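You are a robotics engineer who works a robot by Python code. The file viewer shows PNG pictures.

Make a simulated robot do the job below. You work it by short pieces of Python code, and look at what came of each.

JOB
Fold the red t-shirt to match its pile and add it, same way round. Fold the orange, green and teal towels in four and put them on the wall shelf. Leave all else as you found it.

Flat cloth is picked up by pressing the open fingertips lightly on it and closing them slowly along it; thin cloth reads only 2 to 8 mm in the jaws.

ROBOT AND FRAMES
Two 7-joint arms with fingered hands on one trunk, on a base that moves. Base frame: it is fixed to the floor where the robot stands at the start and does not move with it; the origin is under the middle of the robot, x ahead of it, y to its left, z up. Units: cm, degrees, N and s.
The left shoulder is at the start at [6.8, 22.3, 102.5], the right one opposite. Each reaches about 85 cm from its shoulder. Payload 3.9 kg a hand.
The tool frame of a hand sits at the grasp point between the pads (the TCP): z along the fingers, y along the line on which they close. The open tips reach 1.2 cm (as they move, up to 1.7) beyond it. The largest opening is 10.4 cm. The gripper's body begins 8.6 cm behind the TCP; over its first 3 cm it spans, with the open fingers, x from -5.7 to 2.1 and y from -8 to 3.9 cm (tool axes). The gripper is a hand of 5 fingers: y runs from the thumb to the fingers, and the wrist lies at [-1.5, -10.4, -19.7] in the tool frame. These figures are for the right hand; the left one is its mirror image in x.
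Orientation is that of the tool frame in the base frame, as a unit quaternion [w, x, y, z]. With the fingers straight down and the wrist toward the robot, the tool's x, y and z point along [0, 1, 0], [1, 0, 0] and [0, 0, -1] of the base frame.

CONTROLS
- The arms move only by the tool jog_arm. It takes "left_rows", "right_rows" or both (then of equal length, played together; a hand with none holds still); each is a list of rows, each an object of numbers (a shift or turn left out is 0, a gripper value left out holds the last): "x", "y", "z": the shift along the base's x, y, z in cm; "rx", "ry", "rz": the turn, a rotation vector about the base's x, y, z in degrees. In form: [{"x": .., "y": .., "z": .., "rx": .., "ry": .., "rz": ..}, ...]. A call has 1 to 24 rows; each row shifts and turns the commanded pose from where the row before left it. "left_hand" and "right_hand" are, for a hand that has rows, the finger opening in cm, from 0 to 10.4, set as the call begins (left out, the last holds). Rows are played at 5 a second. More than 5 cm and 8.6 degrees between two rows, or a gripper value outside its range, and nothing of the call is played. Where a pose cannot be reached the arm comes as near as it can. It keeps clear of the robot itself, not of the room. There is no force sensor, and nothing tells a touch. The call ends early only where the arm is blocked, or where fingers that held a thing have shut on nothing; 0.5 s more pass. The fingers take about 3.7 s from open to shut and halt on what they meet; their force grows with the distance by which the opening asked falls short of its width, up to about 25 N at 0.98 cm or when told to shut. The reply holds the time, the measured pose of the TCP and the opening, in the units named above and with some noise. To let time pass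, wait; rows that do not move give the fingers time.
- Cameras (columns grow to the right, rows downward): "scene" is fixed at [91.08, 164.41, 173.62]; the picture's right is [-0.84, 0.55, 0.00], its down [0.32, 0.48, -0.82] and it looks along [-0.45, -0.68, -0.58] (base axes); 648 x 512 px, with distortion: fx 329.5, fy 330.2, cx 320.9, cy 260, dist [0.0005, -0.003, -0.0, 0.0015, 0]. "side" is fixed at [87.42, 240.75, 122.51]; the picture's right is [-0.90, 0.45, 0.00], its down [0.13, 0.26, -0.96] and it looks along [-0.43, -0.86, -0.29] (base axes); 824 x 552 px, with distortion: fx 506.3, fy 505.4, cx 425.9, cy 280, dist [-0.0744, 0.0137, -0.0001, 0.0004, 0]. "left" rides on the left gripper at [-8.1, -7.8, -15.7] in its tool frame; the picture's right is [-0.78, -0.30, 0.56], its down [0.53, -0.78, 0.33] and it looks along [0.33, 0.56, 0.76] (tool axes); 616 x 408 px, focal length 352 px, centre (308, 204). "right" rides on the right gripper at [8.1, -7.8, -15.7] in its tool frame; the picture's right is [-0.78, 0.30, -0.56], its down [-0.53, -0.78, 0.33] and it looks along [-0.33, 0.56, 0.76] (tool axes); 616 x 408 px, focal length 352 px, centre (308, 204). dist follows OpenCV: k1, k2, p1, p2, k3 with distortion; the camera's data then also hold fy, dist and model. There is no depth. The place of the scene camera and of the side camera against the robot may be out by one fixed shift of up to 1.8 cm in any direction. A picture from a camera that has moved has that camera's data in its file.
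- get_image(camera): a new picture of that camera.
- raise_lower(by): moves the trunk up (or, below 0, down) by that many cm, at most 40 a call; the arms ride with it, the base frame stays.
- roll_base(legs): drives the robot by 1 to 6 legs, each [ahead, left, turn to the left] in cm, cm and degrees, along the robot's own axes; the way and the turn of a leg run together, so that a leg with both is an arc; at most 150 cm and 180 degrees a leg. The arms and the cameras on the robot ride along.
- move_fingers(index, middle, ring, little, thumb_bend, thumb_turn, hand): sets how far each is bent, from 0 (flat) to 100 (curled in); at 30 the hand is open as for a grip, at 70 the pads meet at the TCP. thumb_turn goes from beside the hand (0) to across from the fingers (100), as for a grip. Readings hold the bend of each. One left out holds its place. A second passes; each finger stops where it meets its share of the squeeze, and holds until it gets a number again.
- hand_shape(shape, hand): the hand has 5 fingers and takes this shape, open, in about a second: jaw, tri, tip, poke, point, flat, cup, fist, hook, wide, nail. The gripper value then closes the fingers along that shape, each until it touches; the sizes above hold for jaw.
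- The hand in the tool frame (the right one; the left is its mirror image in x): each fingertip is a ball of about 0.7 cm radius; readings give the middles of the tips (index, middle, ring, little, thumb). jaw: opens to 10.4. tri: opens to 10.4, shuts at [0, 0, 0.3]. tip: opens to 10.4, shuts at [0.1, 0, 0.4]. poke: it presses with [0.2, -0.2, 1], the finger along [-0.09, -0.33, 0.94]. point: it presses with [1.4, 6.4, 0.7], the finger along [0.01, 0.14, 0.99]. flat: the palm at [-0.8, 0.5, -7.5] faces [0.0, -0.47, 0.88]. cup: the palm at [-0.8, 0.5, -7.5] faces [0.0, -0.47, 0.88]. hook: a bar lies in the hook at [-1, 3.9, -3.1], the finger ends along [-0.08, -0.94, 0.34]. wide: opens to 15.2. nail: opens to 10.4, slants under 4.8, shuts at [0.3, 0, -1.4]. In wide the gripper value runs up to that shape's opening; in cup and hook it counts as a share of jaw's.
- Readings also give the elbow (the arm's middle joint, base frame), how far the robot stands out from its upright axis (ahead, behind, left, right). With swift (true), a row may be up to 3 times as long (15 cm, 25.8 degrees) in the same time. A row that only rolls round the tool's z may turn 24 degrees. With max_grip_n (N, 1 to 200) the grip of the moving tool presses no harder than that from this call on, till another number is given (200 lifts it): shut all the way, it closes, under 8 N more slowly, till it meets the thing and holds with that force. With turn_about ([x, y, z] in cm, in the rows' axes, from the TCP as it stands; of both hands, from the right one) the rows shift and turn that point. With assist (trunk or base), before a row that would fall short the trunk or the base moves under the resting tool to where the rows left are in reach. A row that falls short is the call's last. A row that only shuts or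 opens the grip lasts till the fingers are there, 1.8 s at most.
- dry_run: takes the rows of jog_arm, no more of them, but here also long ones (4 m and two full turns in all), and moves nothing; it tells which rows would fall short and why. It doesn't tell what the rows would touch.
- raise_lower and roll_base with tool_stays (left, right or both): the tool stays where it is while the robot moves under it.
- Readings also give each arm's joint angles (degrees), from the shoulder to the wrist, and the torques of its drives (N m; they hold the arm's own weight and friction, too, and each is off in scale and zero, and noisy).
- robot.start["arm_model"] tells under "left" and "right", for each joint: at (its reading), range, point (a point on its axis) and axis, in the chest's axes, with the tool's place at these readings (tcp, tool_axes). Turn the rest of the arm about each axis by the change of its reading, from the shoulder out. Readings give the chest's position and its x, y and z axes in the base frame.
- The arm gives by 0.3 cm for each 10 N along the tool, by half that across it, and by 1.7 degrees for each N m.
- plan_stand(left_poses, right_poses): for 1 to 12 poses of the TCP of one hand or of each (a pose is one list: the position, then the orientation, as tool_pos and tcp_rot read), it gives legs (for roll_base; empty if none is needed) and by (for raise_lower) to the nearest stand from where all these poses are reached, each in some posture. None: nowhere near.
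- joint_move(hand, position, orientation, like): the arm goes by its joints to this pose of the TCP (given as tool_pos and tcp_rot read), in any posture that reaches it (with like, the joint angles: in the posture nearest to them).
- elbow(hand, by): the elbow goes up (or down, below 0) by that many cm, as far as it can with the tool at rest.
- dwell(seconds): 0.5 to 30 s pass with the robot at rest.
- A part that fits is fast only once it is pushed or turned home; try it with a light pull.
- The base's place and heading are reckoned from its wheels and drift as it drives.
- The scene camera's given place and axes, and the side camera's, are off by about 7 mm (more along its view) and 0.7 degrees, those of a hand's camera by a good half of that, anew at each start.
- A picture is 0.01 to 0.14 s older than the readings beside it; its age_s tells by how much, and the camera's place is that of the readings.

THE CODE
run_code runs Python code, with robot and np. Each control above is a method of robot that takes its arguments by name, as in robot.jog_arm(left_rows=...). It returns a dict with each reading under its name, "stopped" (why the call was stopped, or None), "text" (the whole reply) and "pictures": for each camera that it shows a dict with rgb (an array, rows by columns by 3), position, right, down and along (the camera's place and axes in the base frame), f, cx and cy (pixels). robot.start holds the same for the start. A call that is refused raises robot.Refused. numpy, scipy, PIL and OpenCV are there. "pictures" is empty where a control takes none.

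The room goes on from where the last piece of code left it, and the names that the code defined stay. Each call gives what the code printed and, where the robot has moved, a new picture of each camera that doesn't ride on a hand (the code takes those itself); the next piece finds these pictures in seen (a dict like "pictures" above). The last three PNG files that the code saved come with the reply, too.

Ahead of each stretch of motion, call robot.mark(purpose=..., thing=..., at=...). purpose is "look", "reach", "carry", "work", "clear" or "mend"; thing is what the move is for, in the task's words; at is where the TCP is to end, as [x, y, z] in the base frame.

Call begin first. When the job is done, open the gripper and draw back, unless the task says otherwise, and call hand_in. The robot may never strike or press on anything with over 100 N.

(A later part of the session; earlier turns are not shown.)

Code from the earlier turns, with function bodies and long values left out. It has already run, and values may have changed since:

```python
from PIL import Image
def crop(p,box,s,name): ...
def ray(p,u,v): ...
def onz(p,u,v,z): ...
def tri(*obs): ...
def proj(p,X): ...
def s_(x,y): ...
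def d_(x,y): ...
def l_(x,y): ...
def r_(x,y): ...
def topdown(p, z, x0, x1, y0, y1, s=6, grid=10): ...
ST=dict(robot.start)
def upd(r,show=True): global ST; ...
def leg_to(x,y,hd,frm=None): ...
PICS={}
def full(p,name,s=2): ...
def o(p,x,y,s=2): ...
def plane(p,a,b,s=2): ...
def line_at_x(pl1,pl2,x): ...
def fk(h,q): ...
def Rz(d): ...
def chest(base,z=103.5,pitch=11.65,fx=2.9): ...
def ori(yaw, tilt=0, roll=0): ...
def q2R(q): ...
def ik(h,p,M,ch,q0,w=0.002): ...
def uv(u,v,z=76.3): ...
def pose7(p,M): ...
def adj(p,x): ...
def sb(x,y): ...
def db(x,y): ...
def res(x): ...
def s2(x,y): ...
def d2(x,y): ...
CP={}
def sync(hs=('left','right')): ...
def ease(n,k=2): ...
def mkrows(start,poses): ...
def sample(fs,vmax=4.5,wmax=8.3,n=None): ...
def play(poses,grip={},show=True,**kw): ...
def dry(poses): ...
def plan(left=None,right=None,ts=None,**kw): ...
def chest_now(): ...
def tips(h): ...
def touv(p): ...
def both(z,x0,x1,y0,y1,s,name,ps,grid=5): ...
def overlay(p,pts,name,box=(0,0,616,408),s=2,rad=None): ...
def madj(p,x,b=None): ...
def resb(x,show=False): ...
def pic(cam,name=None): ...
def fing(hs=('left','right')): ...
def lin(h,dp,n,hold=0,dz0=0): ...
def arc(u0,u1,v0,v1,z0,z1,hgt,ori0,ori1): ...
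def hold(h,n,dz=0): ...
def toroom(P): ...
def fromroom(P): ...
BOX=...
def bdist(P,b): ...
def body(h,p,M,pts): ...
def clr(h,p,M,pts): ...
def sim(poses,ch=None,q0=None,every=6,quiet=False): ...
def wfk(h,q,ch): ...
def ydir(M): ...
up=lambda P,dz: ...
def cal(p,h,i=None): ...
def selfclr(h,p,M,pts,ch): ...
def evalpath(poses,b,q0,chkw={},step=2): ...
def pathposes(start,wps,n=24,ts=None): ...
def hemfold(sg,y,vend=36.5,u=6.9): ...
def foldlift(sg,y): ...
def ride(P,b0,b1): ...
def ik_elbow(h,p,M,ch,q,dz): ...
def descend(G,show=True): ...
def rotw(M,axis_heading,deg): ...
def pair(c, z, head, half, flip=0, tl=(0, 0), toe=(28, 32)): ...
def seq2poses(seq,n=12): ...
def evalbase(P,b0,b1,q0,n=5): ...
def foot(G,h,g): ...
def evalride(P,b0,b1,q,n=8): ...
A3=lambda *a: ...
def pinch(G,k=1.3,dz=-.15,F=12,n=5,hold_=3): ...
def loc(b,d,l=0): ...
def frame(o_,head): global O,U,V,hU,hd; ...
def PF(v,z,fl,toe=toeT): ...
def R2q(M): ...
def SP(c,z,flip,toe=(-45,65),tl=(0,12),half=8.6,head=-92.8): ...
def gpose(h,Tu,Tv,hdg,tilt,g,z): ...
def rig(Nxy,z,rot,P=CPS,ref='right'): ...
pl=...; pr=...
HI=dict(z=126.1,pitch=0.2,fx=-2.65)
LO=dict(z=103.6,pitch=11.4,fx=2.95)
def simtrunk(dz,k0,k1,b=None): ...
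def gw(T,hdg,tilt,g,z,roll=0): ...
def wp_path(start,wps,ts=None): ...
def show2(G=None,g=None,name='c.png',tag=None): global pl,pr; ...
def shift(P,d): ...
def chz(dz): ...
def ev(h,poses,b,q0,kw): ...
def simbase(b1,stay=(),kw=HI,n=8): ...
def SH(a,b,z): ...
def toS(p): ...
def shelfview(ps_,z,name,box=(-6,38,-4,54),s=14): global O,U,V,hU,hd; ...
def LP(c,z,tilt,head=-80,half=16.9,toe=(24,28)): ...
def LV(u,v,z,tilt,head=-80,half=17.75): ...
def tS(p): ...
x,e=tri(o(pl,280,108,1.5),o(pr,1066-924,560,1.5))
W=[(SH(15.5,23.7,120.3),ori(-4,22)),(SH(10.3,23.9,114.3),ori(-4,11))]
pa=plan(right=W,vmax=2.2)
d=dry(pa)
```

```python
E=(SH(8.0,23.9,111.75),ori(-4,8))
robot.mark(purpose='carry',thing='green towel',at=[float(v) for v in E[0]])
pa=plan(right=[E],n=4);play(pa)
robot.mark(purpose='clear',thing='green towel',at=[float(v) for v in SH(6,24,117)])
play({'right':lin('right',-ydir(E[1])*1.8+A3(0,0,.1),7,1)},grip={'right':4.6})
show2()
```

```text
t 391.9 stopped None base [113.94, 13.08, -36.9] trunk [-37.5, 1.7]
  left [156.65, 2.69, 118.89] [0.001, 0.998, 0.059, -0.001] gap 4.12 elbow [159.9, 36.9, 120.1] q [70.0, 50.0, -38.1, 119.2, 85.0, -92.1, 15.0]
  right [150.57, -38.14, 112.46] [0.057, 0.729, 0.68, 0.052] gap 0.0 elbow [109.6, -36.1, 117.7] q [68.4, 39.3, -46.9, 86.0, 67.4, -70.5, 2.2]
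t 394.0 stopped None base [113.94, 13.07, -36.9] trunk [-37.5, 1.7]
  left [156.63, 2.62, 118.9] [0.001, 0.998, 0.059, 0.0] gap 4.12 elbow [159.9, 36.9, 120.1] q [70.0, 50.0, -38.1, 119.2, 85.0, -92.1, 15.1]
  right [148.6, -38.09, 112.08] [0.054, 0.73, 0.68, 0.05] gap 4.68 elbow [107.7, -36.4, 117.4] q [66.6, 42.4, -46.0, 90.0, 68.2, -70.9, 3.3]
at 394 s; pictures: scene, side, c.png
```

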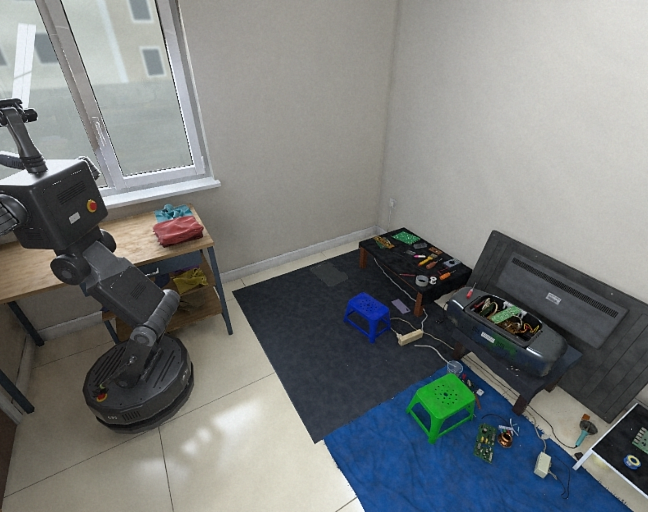

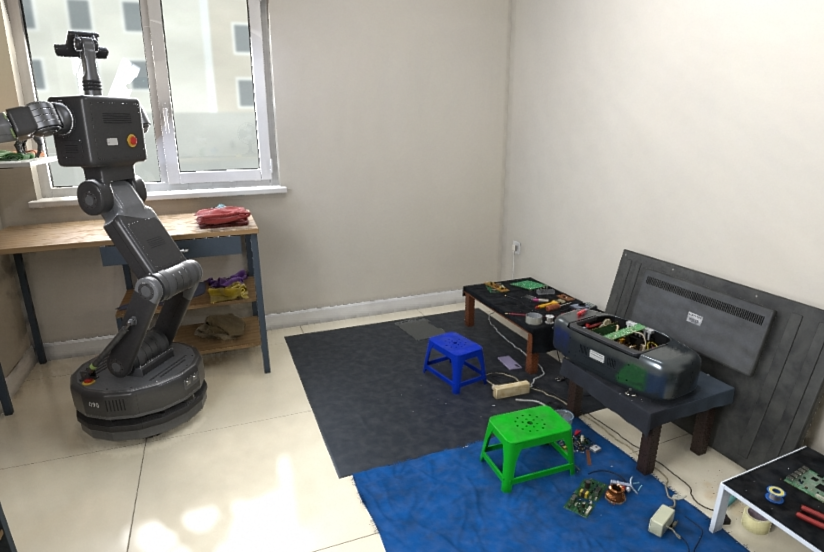

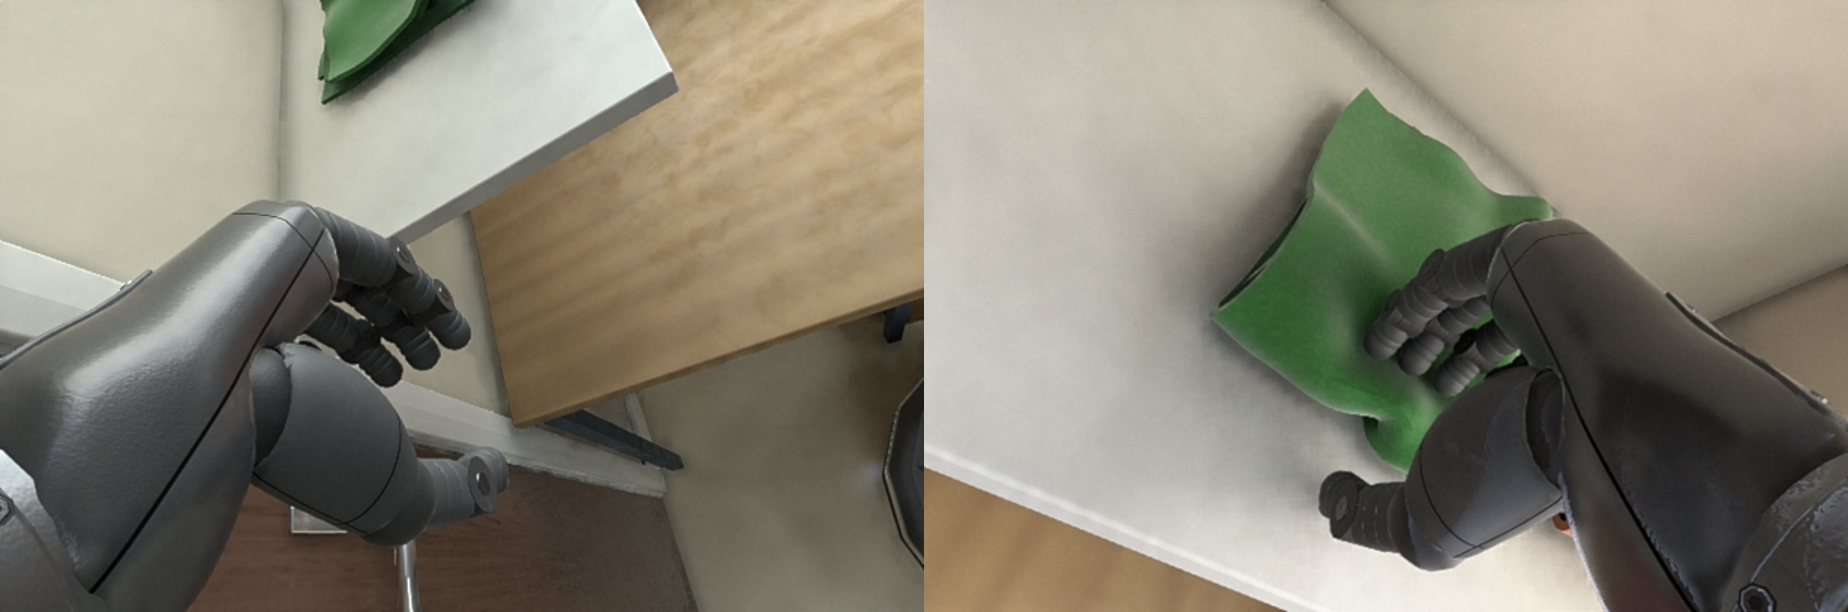

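```python
pa=plan(right=[(SH(6,23.9,116),ori(-4,8)),(SH(0,19,124),ori(-6,8))]);print(len(pa['right']))
robot.mark(purpose='clear',thing='green towel',at=[float(v) for v in SH(0,19,124)])
play(pa);show2();shelfview([pl,pr],110.4,'a.png')
```

```text
6
t 395.9 stopped None base [113.93, 13.07, -36.9] trunk [-37.5, 1.7]
  left [156.61, 2.56, 118.9] [0.0, 0.998, 0.059, 0.0] gap 4.12 elbow [159.9, 36.9, 120.1] q [70.0, 50.0, -38.1, 119.1, 85.0, -92.1, 15.0]
  right [142.65, -32.76, 124.05] [0.051, 0.74, 0.669, 0.049] gap 4.64 elbow [106.8, -37.6, 122.5] q [77.6, 45.7, -41.0, 103.3, 74.2, -88.0, 17.0]
at 396 s; pictures: scene, side, c.png, a.png
```

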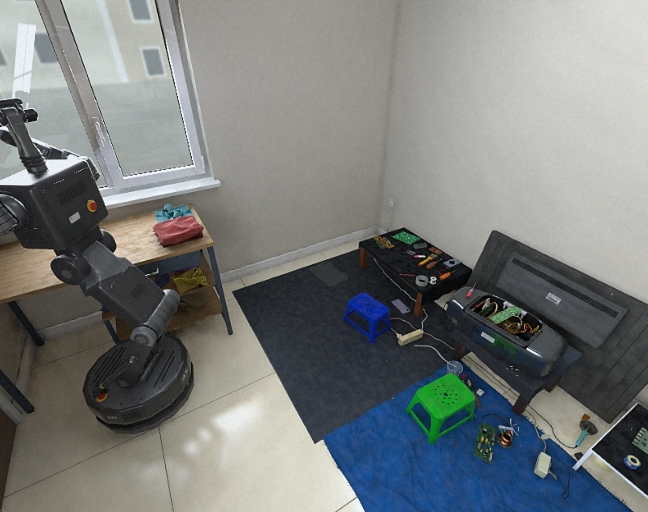

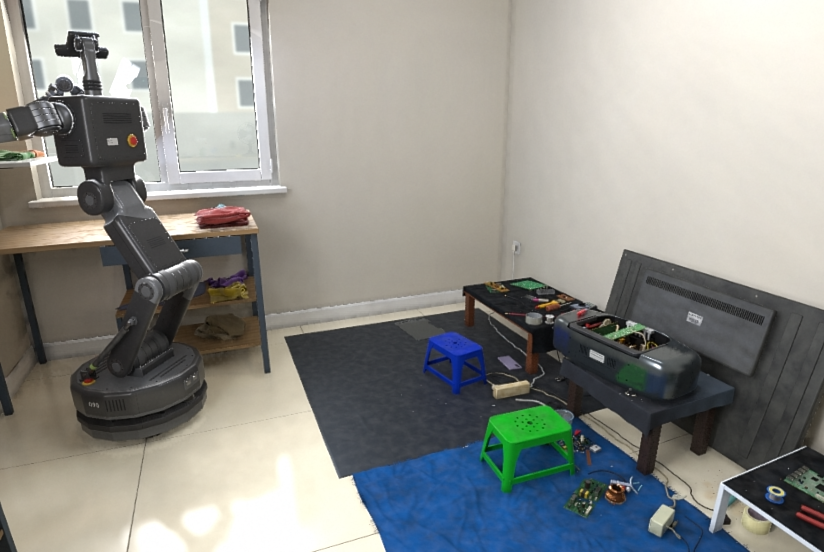

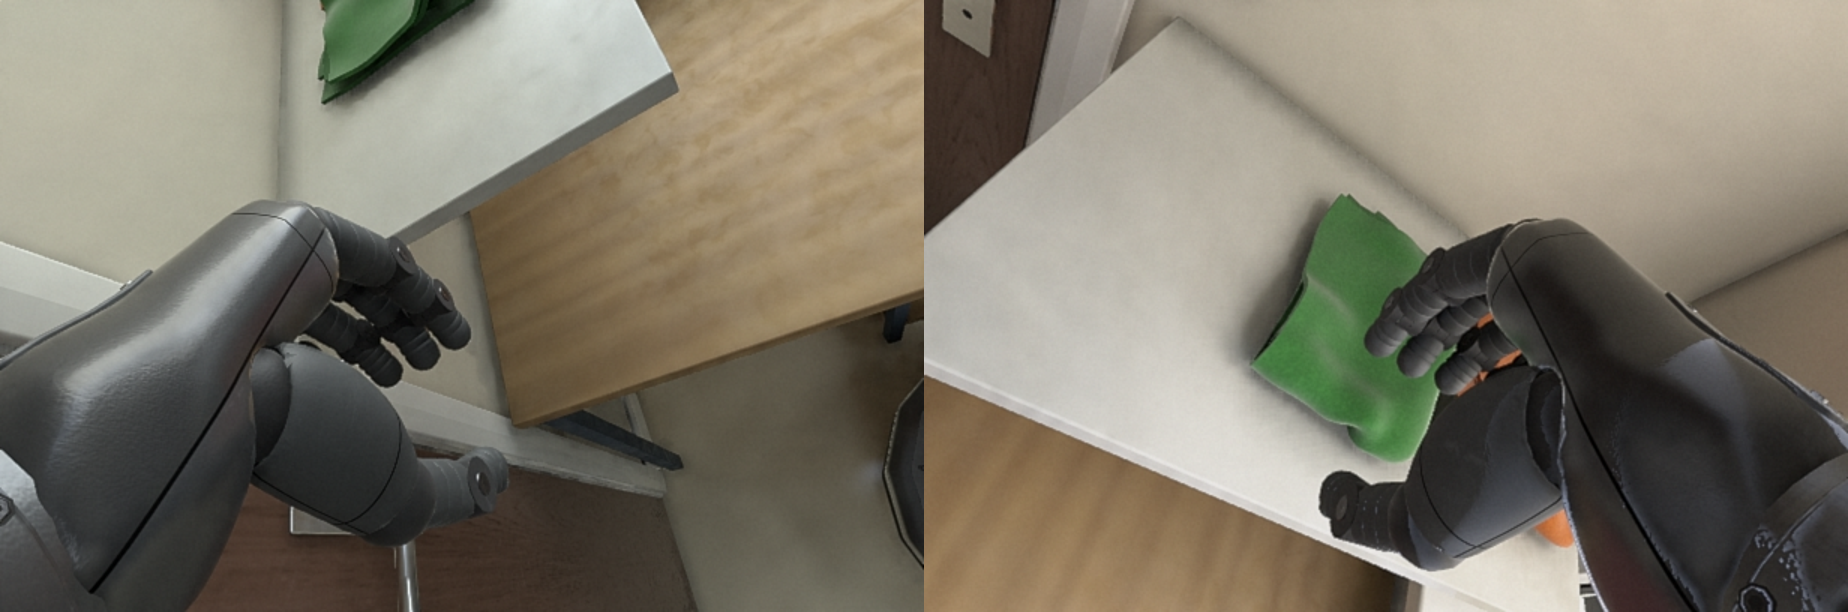

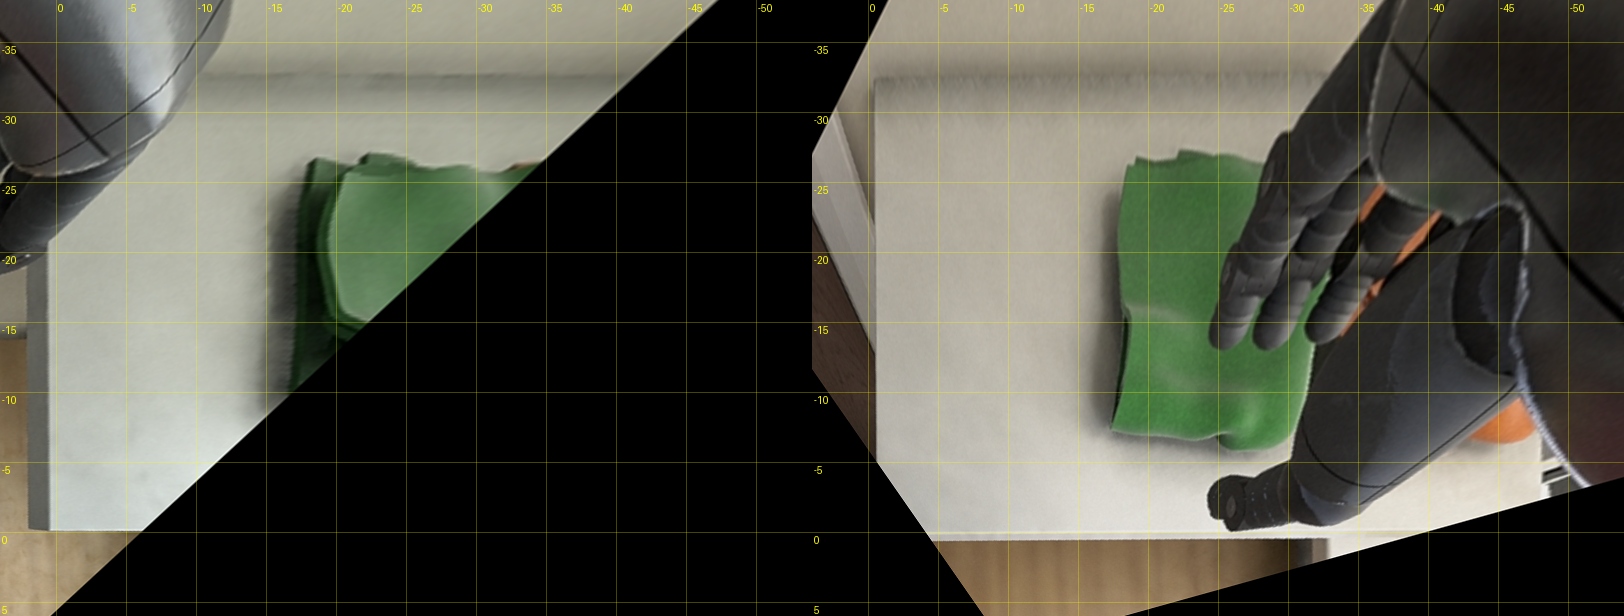

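```python
print(list(PICS.keys()))
print(BOX,HI,LO)
def proj1(p,X):
    d=np.array(X,float)-np.array(p['position']);z=d@np.array(p['along'])
    return np.array([p['cx']+p['f']*(d@np.array(p['right']))/z,p['cy']+p['f']*(d@np.array(p['down']))/z,z])
for k,p in PICS.items():
    q=proj1(p,[67,-48,77]);h,w=p['rgb'].shape[:2]
    if q[2]>0 and 0<q[0]<w and 0<q[1]<h: print(k,q.round(0),np.round(p['position']))
```

```text
['R1', 'L1', 'R2', 'L2', 'R3', 'L3', 'R4', 'L4', 'R5', 'L5', 'R6', 'R7', 'L7', 'R8', 'L8', 'Ls', 'Rs', 'o1l', 'o1r', 'o2l', 'o2r', 'o3l', 'o3r', 'o4l', 'o4r', 'o5l', 'o5r', 'o6l', 'o6r', 'o7l', 'o7r', 'o8l', 'o8r', 'o9l', 'o9r', 'o10l', 'o10r', 'o11l', 'o11r', 'o12l', 'o12r', 'o13l', 'o13r', 'o14l', 'o14r', 'o15l', 'o15r', 'o16l', 'o16r', 'o17l', 'o17r', 'o18l', 'o18r', 'o19l', 'o19r', 'o20l', 'o20r', 'o21l', 'o21r', 'o22l', 'o22r', 'o23l', 'o23r', 'o24l', 'o24r', 'o25l', 'o25r', 'o26l', 'o26r', 'g1l', 'g1r', 'g2l', 'g2r', 'g3l', 'g3r', 'g4l', 'g4r', 'g5l', 'g5r', 'g6l', 'g6r', 'g7l', 'g7r', 'g8l', 'g8r', 'g9l', 'g9r', 'g10l', 'g10r', 'g11l', 'g11r', 'g12l', 'g12r', 'g13l', 'g13r', 'g14l', 'g14r', 'g15l', 'g15r', 'g16l', 'g16r', 'g17l', 'g17r', 'g18l', 'g18r', 'g19l', 'g19r', 'g20l', 'g20r', 'g21l', 'g21r']
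{'shelf': ((87.5, -56, 106.5), (125, -5.5, 110)), 'sill': ((-30, -75, 85.5), (105, -53.3, 89.5)), 'wall': ((-100, -100, 0), (200, -61.5, 250)), 'wall2': ((120, -100, 0), (200, 200, 250)), 'table': ((0, -62, 72), (120, 0, 76)), 'pile': ((2, -29, 76), (28, -4, 82.5)), 'handle': ((114, 4, 96), (125, 24, 108))} {'z': 126.1, 'pitch': 0.2, 'fx': -2.65} {'z': 103.6, 'pitch': 11.4, 'fx': 2.95}
R1 [411. 242.  58.] [ 49.  -3. 114.]
R2 [326. 188.  51.] [ 73. -13. 114.]
L3 [ 17. 270.  52.] [114.  -3.  96.]
o2r [472. 207.  58.] [115. -10.  96.]
o3r [503. 201.  54.] [115. -11.  91.]
o4r [467. 215.  58.] [115. -11.  97.]
o5r [371. 267.  72.] [115. -11. 119.]
o8r [468. 291.  51.] [105.  -9.  96.]
o9r [479. 304.  48.] [102. -11.  98.]
o10r [523. 301.  48.] [99. -6. 99.]
o11r [530. 391.  40.] [ 95. -11.  99.]
o12r [351. 359.  57.] [ 96. -12. 121.]
o14r [524. 400.  36.] [ 95. -17.  96.]
g3r [499. 341.  35.] [ 97. -24.  95.]
g4r [501. 342.  35.] [ 97. -24.  95.]
at 396 s; pictures: none, as the robot has not moved
```

```python
ks=['R1','R2','o5r','o12r']
im=Image.new('RGB',(1600,1200))
for i,k in enumerate(ks):
    p=PICS[k];q=proj1(p,[67,-48,77]);x0=int(q[0]-120);y0=int(q[1]-90)
    im.paste(Image.fromarray(p['rgb']).crop((x0,y0,x0+240,y0+180)).resize((800,600),Image.BICUBIC),(800*(i%2),600*(i//2)));print(k,x0,y0)
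im.save('a.png')
both(77,48,92,-70,-24,17,'b.png',[PICS['R1'],PICS['R2']])
full(pic('scene'),'c.png',1);s_=pic('scene');crop(s_,(130,185,230,260),10,'c.png')
```

```text
R1 290 152
R2 206 98
o5r 251 177
o12r 231 268
at 396 s; pictures: a.png, b.png, c.png
```

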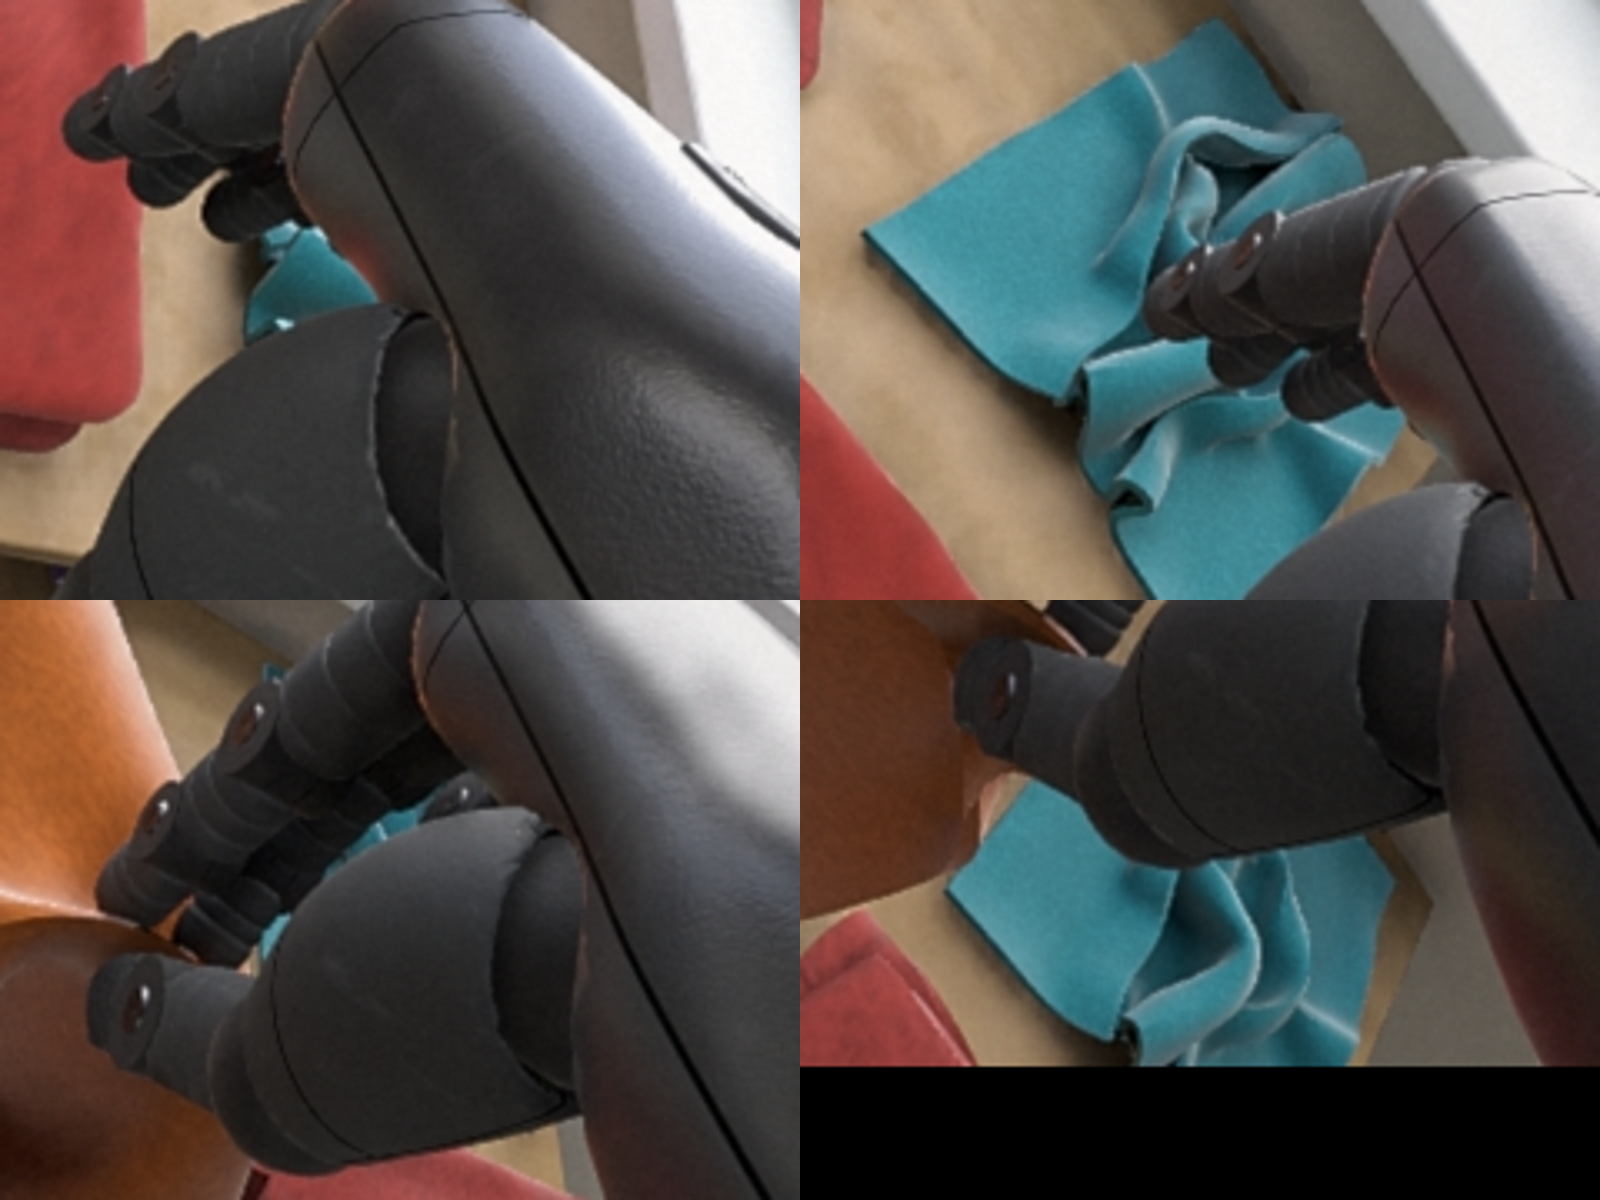

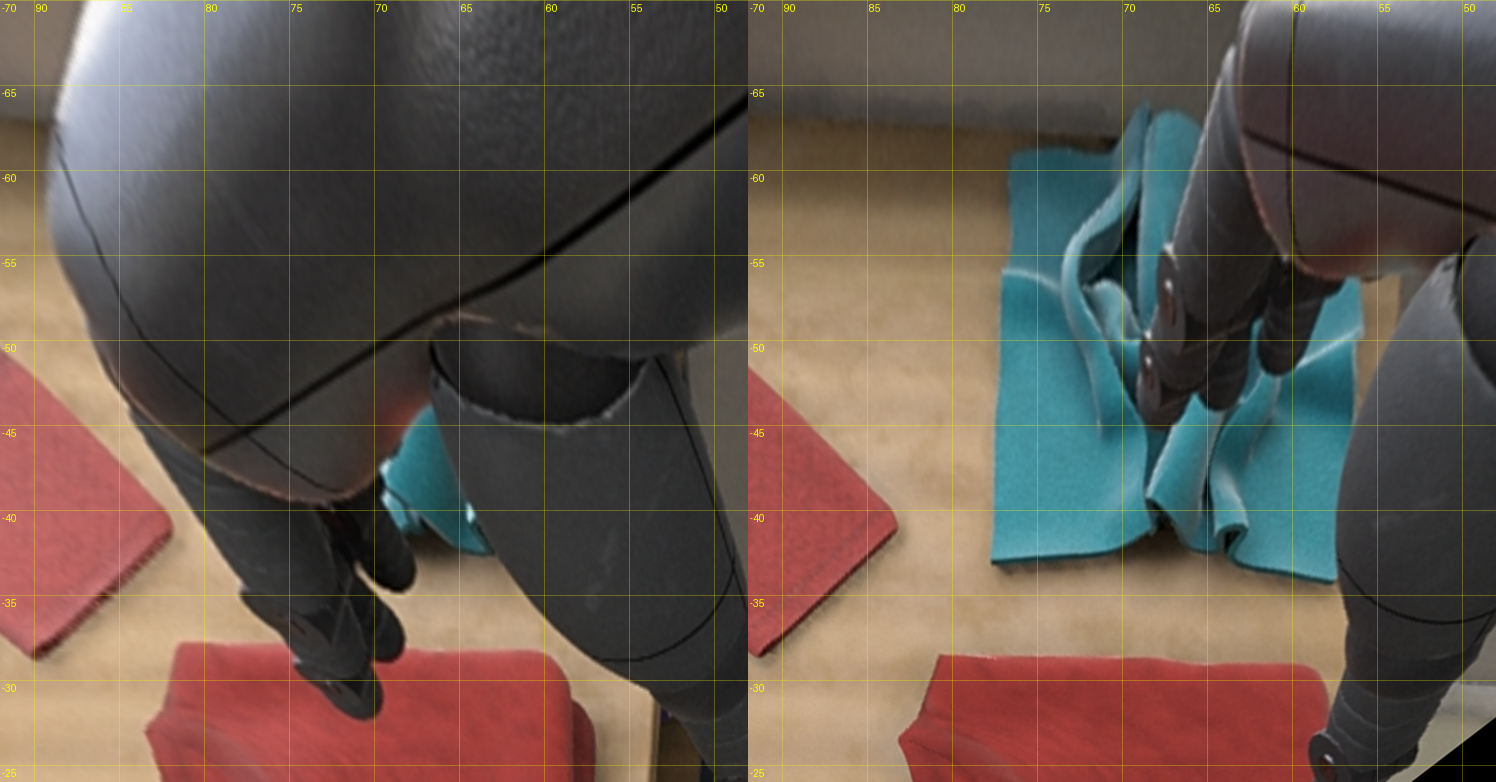

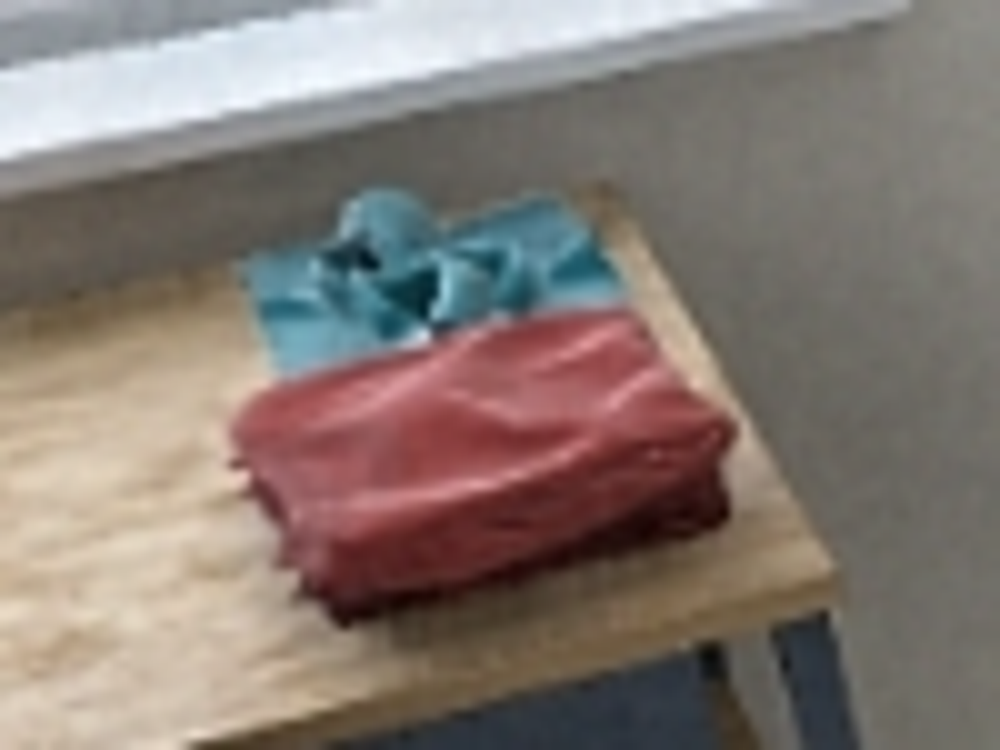

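```python
TL=np.array([76.8,-36.7]);TR=np.array([58.5,-35.6])
G={'left':gw(TL,-92-30,3,3.6,77.0),'right':gw(TR,-88+30,3,3.6,77.0)}
b0=ST['robot x, y, heading']
for b in [(76,22,-90),(74,19,-90),(78,19,-96),(80,19,-100),(72,20,-90)]:
    print(b)
    for h in G:
        P0=ride(CP[h],b0,b);f=wp_path(P0,[up(G[h],14),G[h]])
        ps=[f(t) for t in np.linspace(0,1,14)]
        print(' ',h,P0[0].round(0),ev(h,ps,b,ST[h+'_joint angles'],HI))
```

```text
(76, 22, -90)
  left [ 93. -18. 119.] err 0.0 step 11 q4 39..119 q6 -92..-34 q0 [ 70.  50. -38. 119.  85. -92.  15.] qe [ 51.   2. -64.  39.  45. -34.   4.] {'pile': 0.2}
  right [ 56. -28. 124.] err 0.0 step 8 q4 55..103 q6 -88..-36 q0 [ 78.  46. -41. 103.  74. -88.  17.] qe [ 45.  24. -57.  55.  59. -36. -13.] {'pile': 0.2}
(74, 19, -90)
  left [ 91. -21. 119.] err 0.0 step 8 q4 55..119 q6 -92..-38 q0 [ 70.  50. -38. 119.  85. -92.  15.] qe [ 47.  10. -65.  55.  38. -38.  13.] {'pile': 0.2}
  right [ 54. -31. 124.] err 0.0 step 7 q4 65..104 q6 -88..-37 q0 [ 78.  46. -41. 103.  74. -88.  17.] qe [ 42.  27. -60.  65.  51. -37.  -0.] {'pile': 0.2}
(78, 19, -96)
  left [ 91. -23. 119.] err 0.0 step 8 q4 59..119 q6 -92..-40 q0 [ 70.  50. -38. 119.  85. -92.  15.] qe [ 46.  13. -64.  59.  32. -40.  23.] {'pile': 0.2}
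  right [ 53. -29. 124.] err 0.0 step 8 q4 57..103 q6 -88..-37 q0 [ 78.  46. -41. 103.  74. -88.  17.] qe [ 45.  22. -59.  57.  60. -37. -15.] {'pile': 0.2}
(80, 19, -100)
  left [ 90. -24. 119.] err 0.0 step 8 q4 62..119 q6 -92..-41 q0 [ 70.  50. -38. 119.  85. -92.  15.] qe [ 44.  15. -63.  62.  28. -41.  28.] {'pile': 0.2}
  right [ 52. -27. 124.] err 0.0 step 8 q4 50..103 q6 -88..-38 q0 [ 78.  46. -41. 103.  74. -88.  17.] qe [ 47.  17. -58.  50.  65. -38. -25.] {'pile': 0.2}
(72, 20, -90)
  left [ 89. -20. 119.] err 0.0 step 8 q4 53..119 q6 -92..-37 q0 [ 70.  50. -38. 119.  85. -92.  15.] qe [ 47.  11. -63.  53.  42. -37.   8.] {'pile': 0.2}
  right [ 52. -30. 124.] err 0.0 step 7 q4 62..103 q6 -88..-36 q0 [ 78.  46. -41. 103.  74. -88.  17.] qe [ 44.  24. -61.  62.  50. -36.   0.] {'pile': 0.2}
at 396 s; pictures: none, as the robot has not moved
```

```python
s_=pic('scene');d_=pic('side')
print(onz(s_,231,334,0).round(1),onz(d_,268,373,0).round(1),tri((s_,231,334),(d_,268,373)))
A=(78,20,-94)
qs=simbase(A)
for h in G:
    P0=ride(CP[h],b0,A);f=wp_path(P0,[up(G[h],14),G[h]])
    print(' ',h,P0[0].round(0),ev(h,[f(t) for t in np.linspace(0,1,14)],A,ST[h+'_joint angles'],HI))
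# hands' heights over the shelf on the way
lg=leg_to(*A)
for t in np.linspace(0,1,7):
    th=np.radians(lg[2])*t;a=np.radians(b0[2])+th/2;k=np.sinc(th/2/np.pi)*t
    b=[b0[0]+k*(np.cos(a)*lg[0]-np.sin(a)*lg[1]),b0[1]+k*(np.sin(a)*lg[0]+np.cos(a)*lg[1]),b0[2]+lg[2]*t]
    print(np.round(b,1),ride(CP['left'],b0,b)[0].round(0),ride(CP['right'],b0,b)[0].round(0))
```

```text
[56.7 -4.1  0. ] [56.5 -2.8  0. ] (array([56.3, -5.4, -1.3]), [0.16, 0.16])
left err 0.0 q [ 70.  50. -38. 119.  85. -92.  15.] q4max 119 tcp [ 92. -21. 119.] elb [123.  -6. 120.] {}
right err 0.0 q [ 78.  46. -41. 103.  74. -88.  17.] q4max 103 tcp [ 55. -29. 124.] elb [ 32.  -2. 122.] {}
mid [ 95.1  12.  -65.4] leg [-22.1 -31.1 -57.1]
  left [ 92. -21. 119.] err 0.0 step 9 q4 53..119 q6 -92..-38 q0 [ 70.  50. -38. 119.  85. -92.  15.] qe [ 48.   9. -65.  53.  35. -38.  18.] {'pile': 0.2}
  right [ 55. -29. 124.] err 0.0 step 8 q4 56..103 q6 -88..-37 q0 [ 78.  46. -41. 103.  74. -88.  17.] qe [ 45.  23. -58.  56.  61. -37. -16.] {'pile': 0.2}
[113.9  13.1 -36.9] [156.   3. 119.] [143. -33. 124.]
[107.7  11.7 -46.4] [148.  -6. 119.] [128. -38. 124.]
[101.4  11.3 -55.9] [138. -13. 119.] [114. -41. 124.]
[ 95.1  12.  -65.4] [127. -18. 119.] [ 98. -42. 124.]
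[ 89.   13.7 -75. ] [116. -21. 119.] [ 83. -40. 124.]
[ 83.2  16.4 -84.5] [104. -22. 119.] [ 69. -36. 124.]
[ 78.  20. -94.] [ 92. -21. 119.] [ 55. -29. 124.]
at 396 s; pictures: none, as the robot has not moved
```

```python
robot.mark(purpose='reach',thing='teal towel',at=[float(v) for v in G['left'][0]])
r=robot.roll_base(legs=[leg_to(*A)]);upd(r);sync()
pa=plan(left=[up(G['left'],12)],right=[up(G['right'],12)]);print(len(pa['left']));sim(pa,quiet=True);print(dry(pa)['text'][:300])
show2(tag='t1')
```

```text
t 399.4 stopped None base [78.77, 19.82, -94.0] trunk [-37.5, 1.6]
  left [92.82, -21.35, 118.95] [0.001, 0.905, -0.426, 0.0] gap 4.12 elbow [123.5, -5.6, 120.1] q [70.0, 50.0, -38.1, 119.3, 85.0, -92.1, 15.1]
  right [55.58, -28.86, 124.05] [0.068, 0.97, 0.233, 0.019] gap 4.64 elbow [32.2, -1.4, 122.5] q [77.6, 45.6, -41.0, 103.2, 74.3, -88.0, 16.9]
11
left maxerr 0.0 clear {}
right maxerr 0.0 clear {}
11 rows: every row is in reach
left fingertips at the last pose, as now bent (base frame): [[73.5, -40.8, 88.7], [75.0, -41.7, 88.7], [76.4, -42.7, 89.1], [77.5, -43.5, 90.3], [76.9, -36.5, 88.5]]
right fingertips at the last pose, as now bent (base frame): [[62.0, -40.0, 88.7], [60.6, -40.9, 88.7], [59.1, -41.8, 89.1], [58.0, -42.8, 90.4], [58.3, -35.2, 88.5]]
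every row is in reach
left fingertips at the last pose, as now bent (base frame): [[73.5, -40.8, 88.7], [75.0, -41.7, 88.7], [76.4, -42.7, 89.1], [77.5, -43.5, 90.3], [76.9, -36.5, 88.5]]
right fingertips at the last pose, as now bent (base frame): [[62.0, -40.0, 88.7], [60.6, -40.9, 88.7], [59.1, -
at 399 s; pictures: scene, side, c.png
```

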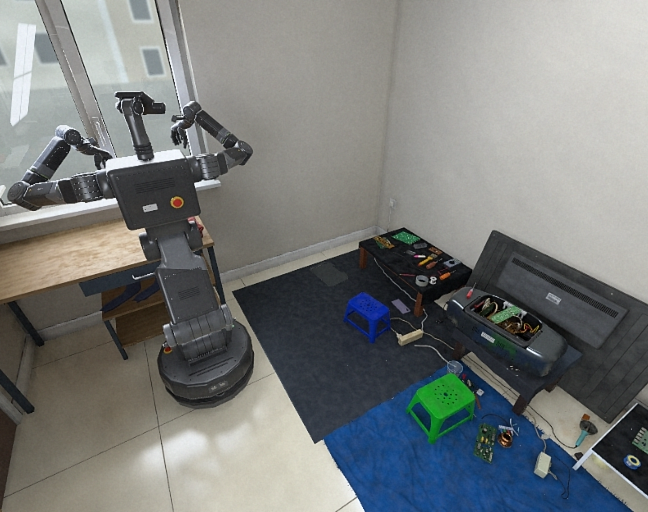

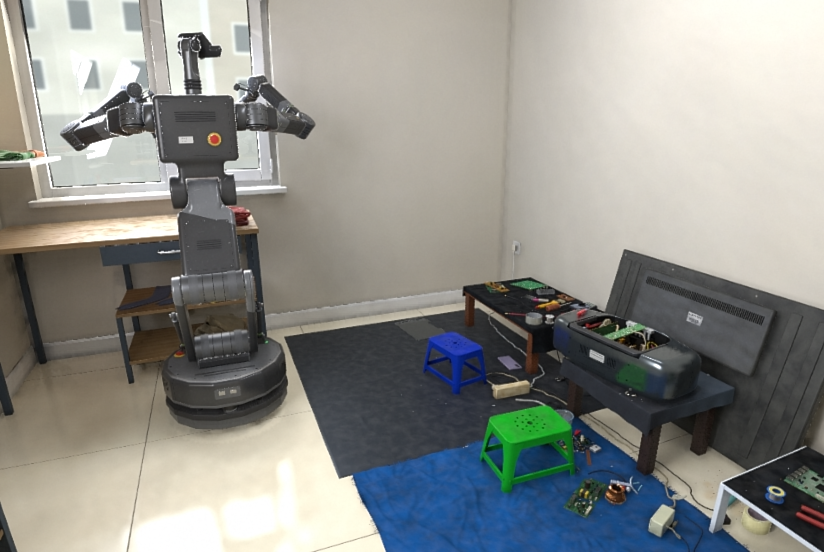

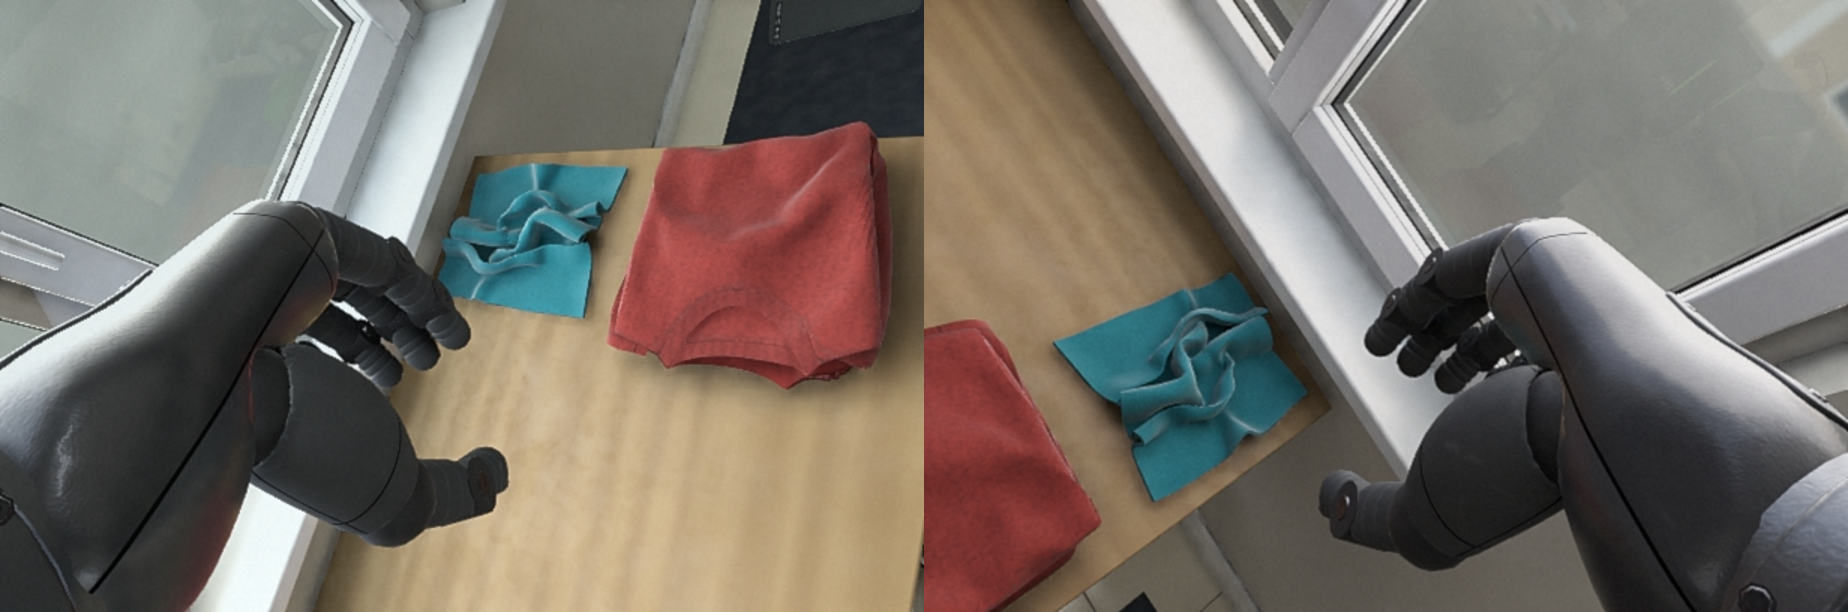

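```python
both(76.6,48,92,-68,-24,18,'a.png',[pl,pr])
both(82,50,92,-40,-2,19,'b.png',[pl,pr])
print(tri(o(pl,583,317,1.5),o(pr,1055-924,343,1.5)),tri(o(pl,627,168,1.5),o(pr,1155-924,501,1.5)))
crop(pl,(390,60,616,280),5,'c.png')
```

```text
(array([ 77.2, -38. ,  75.9]), [0.07, 0.07]) (array([ 56.5, -36.6,  76. ]), [0.14, 0.14])
at 399 s; pictures: a.png, b.png, c.png
```

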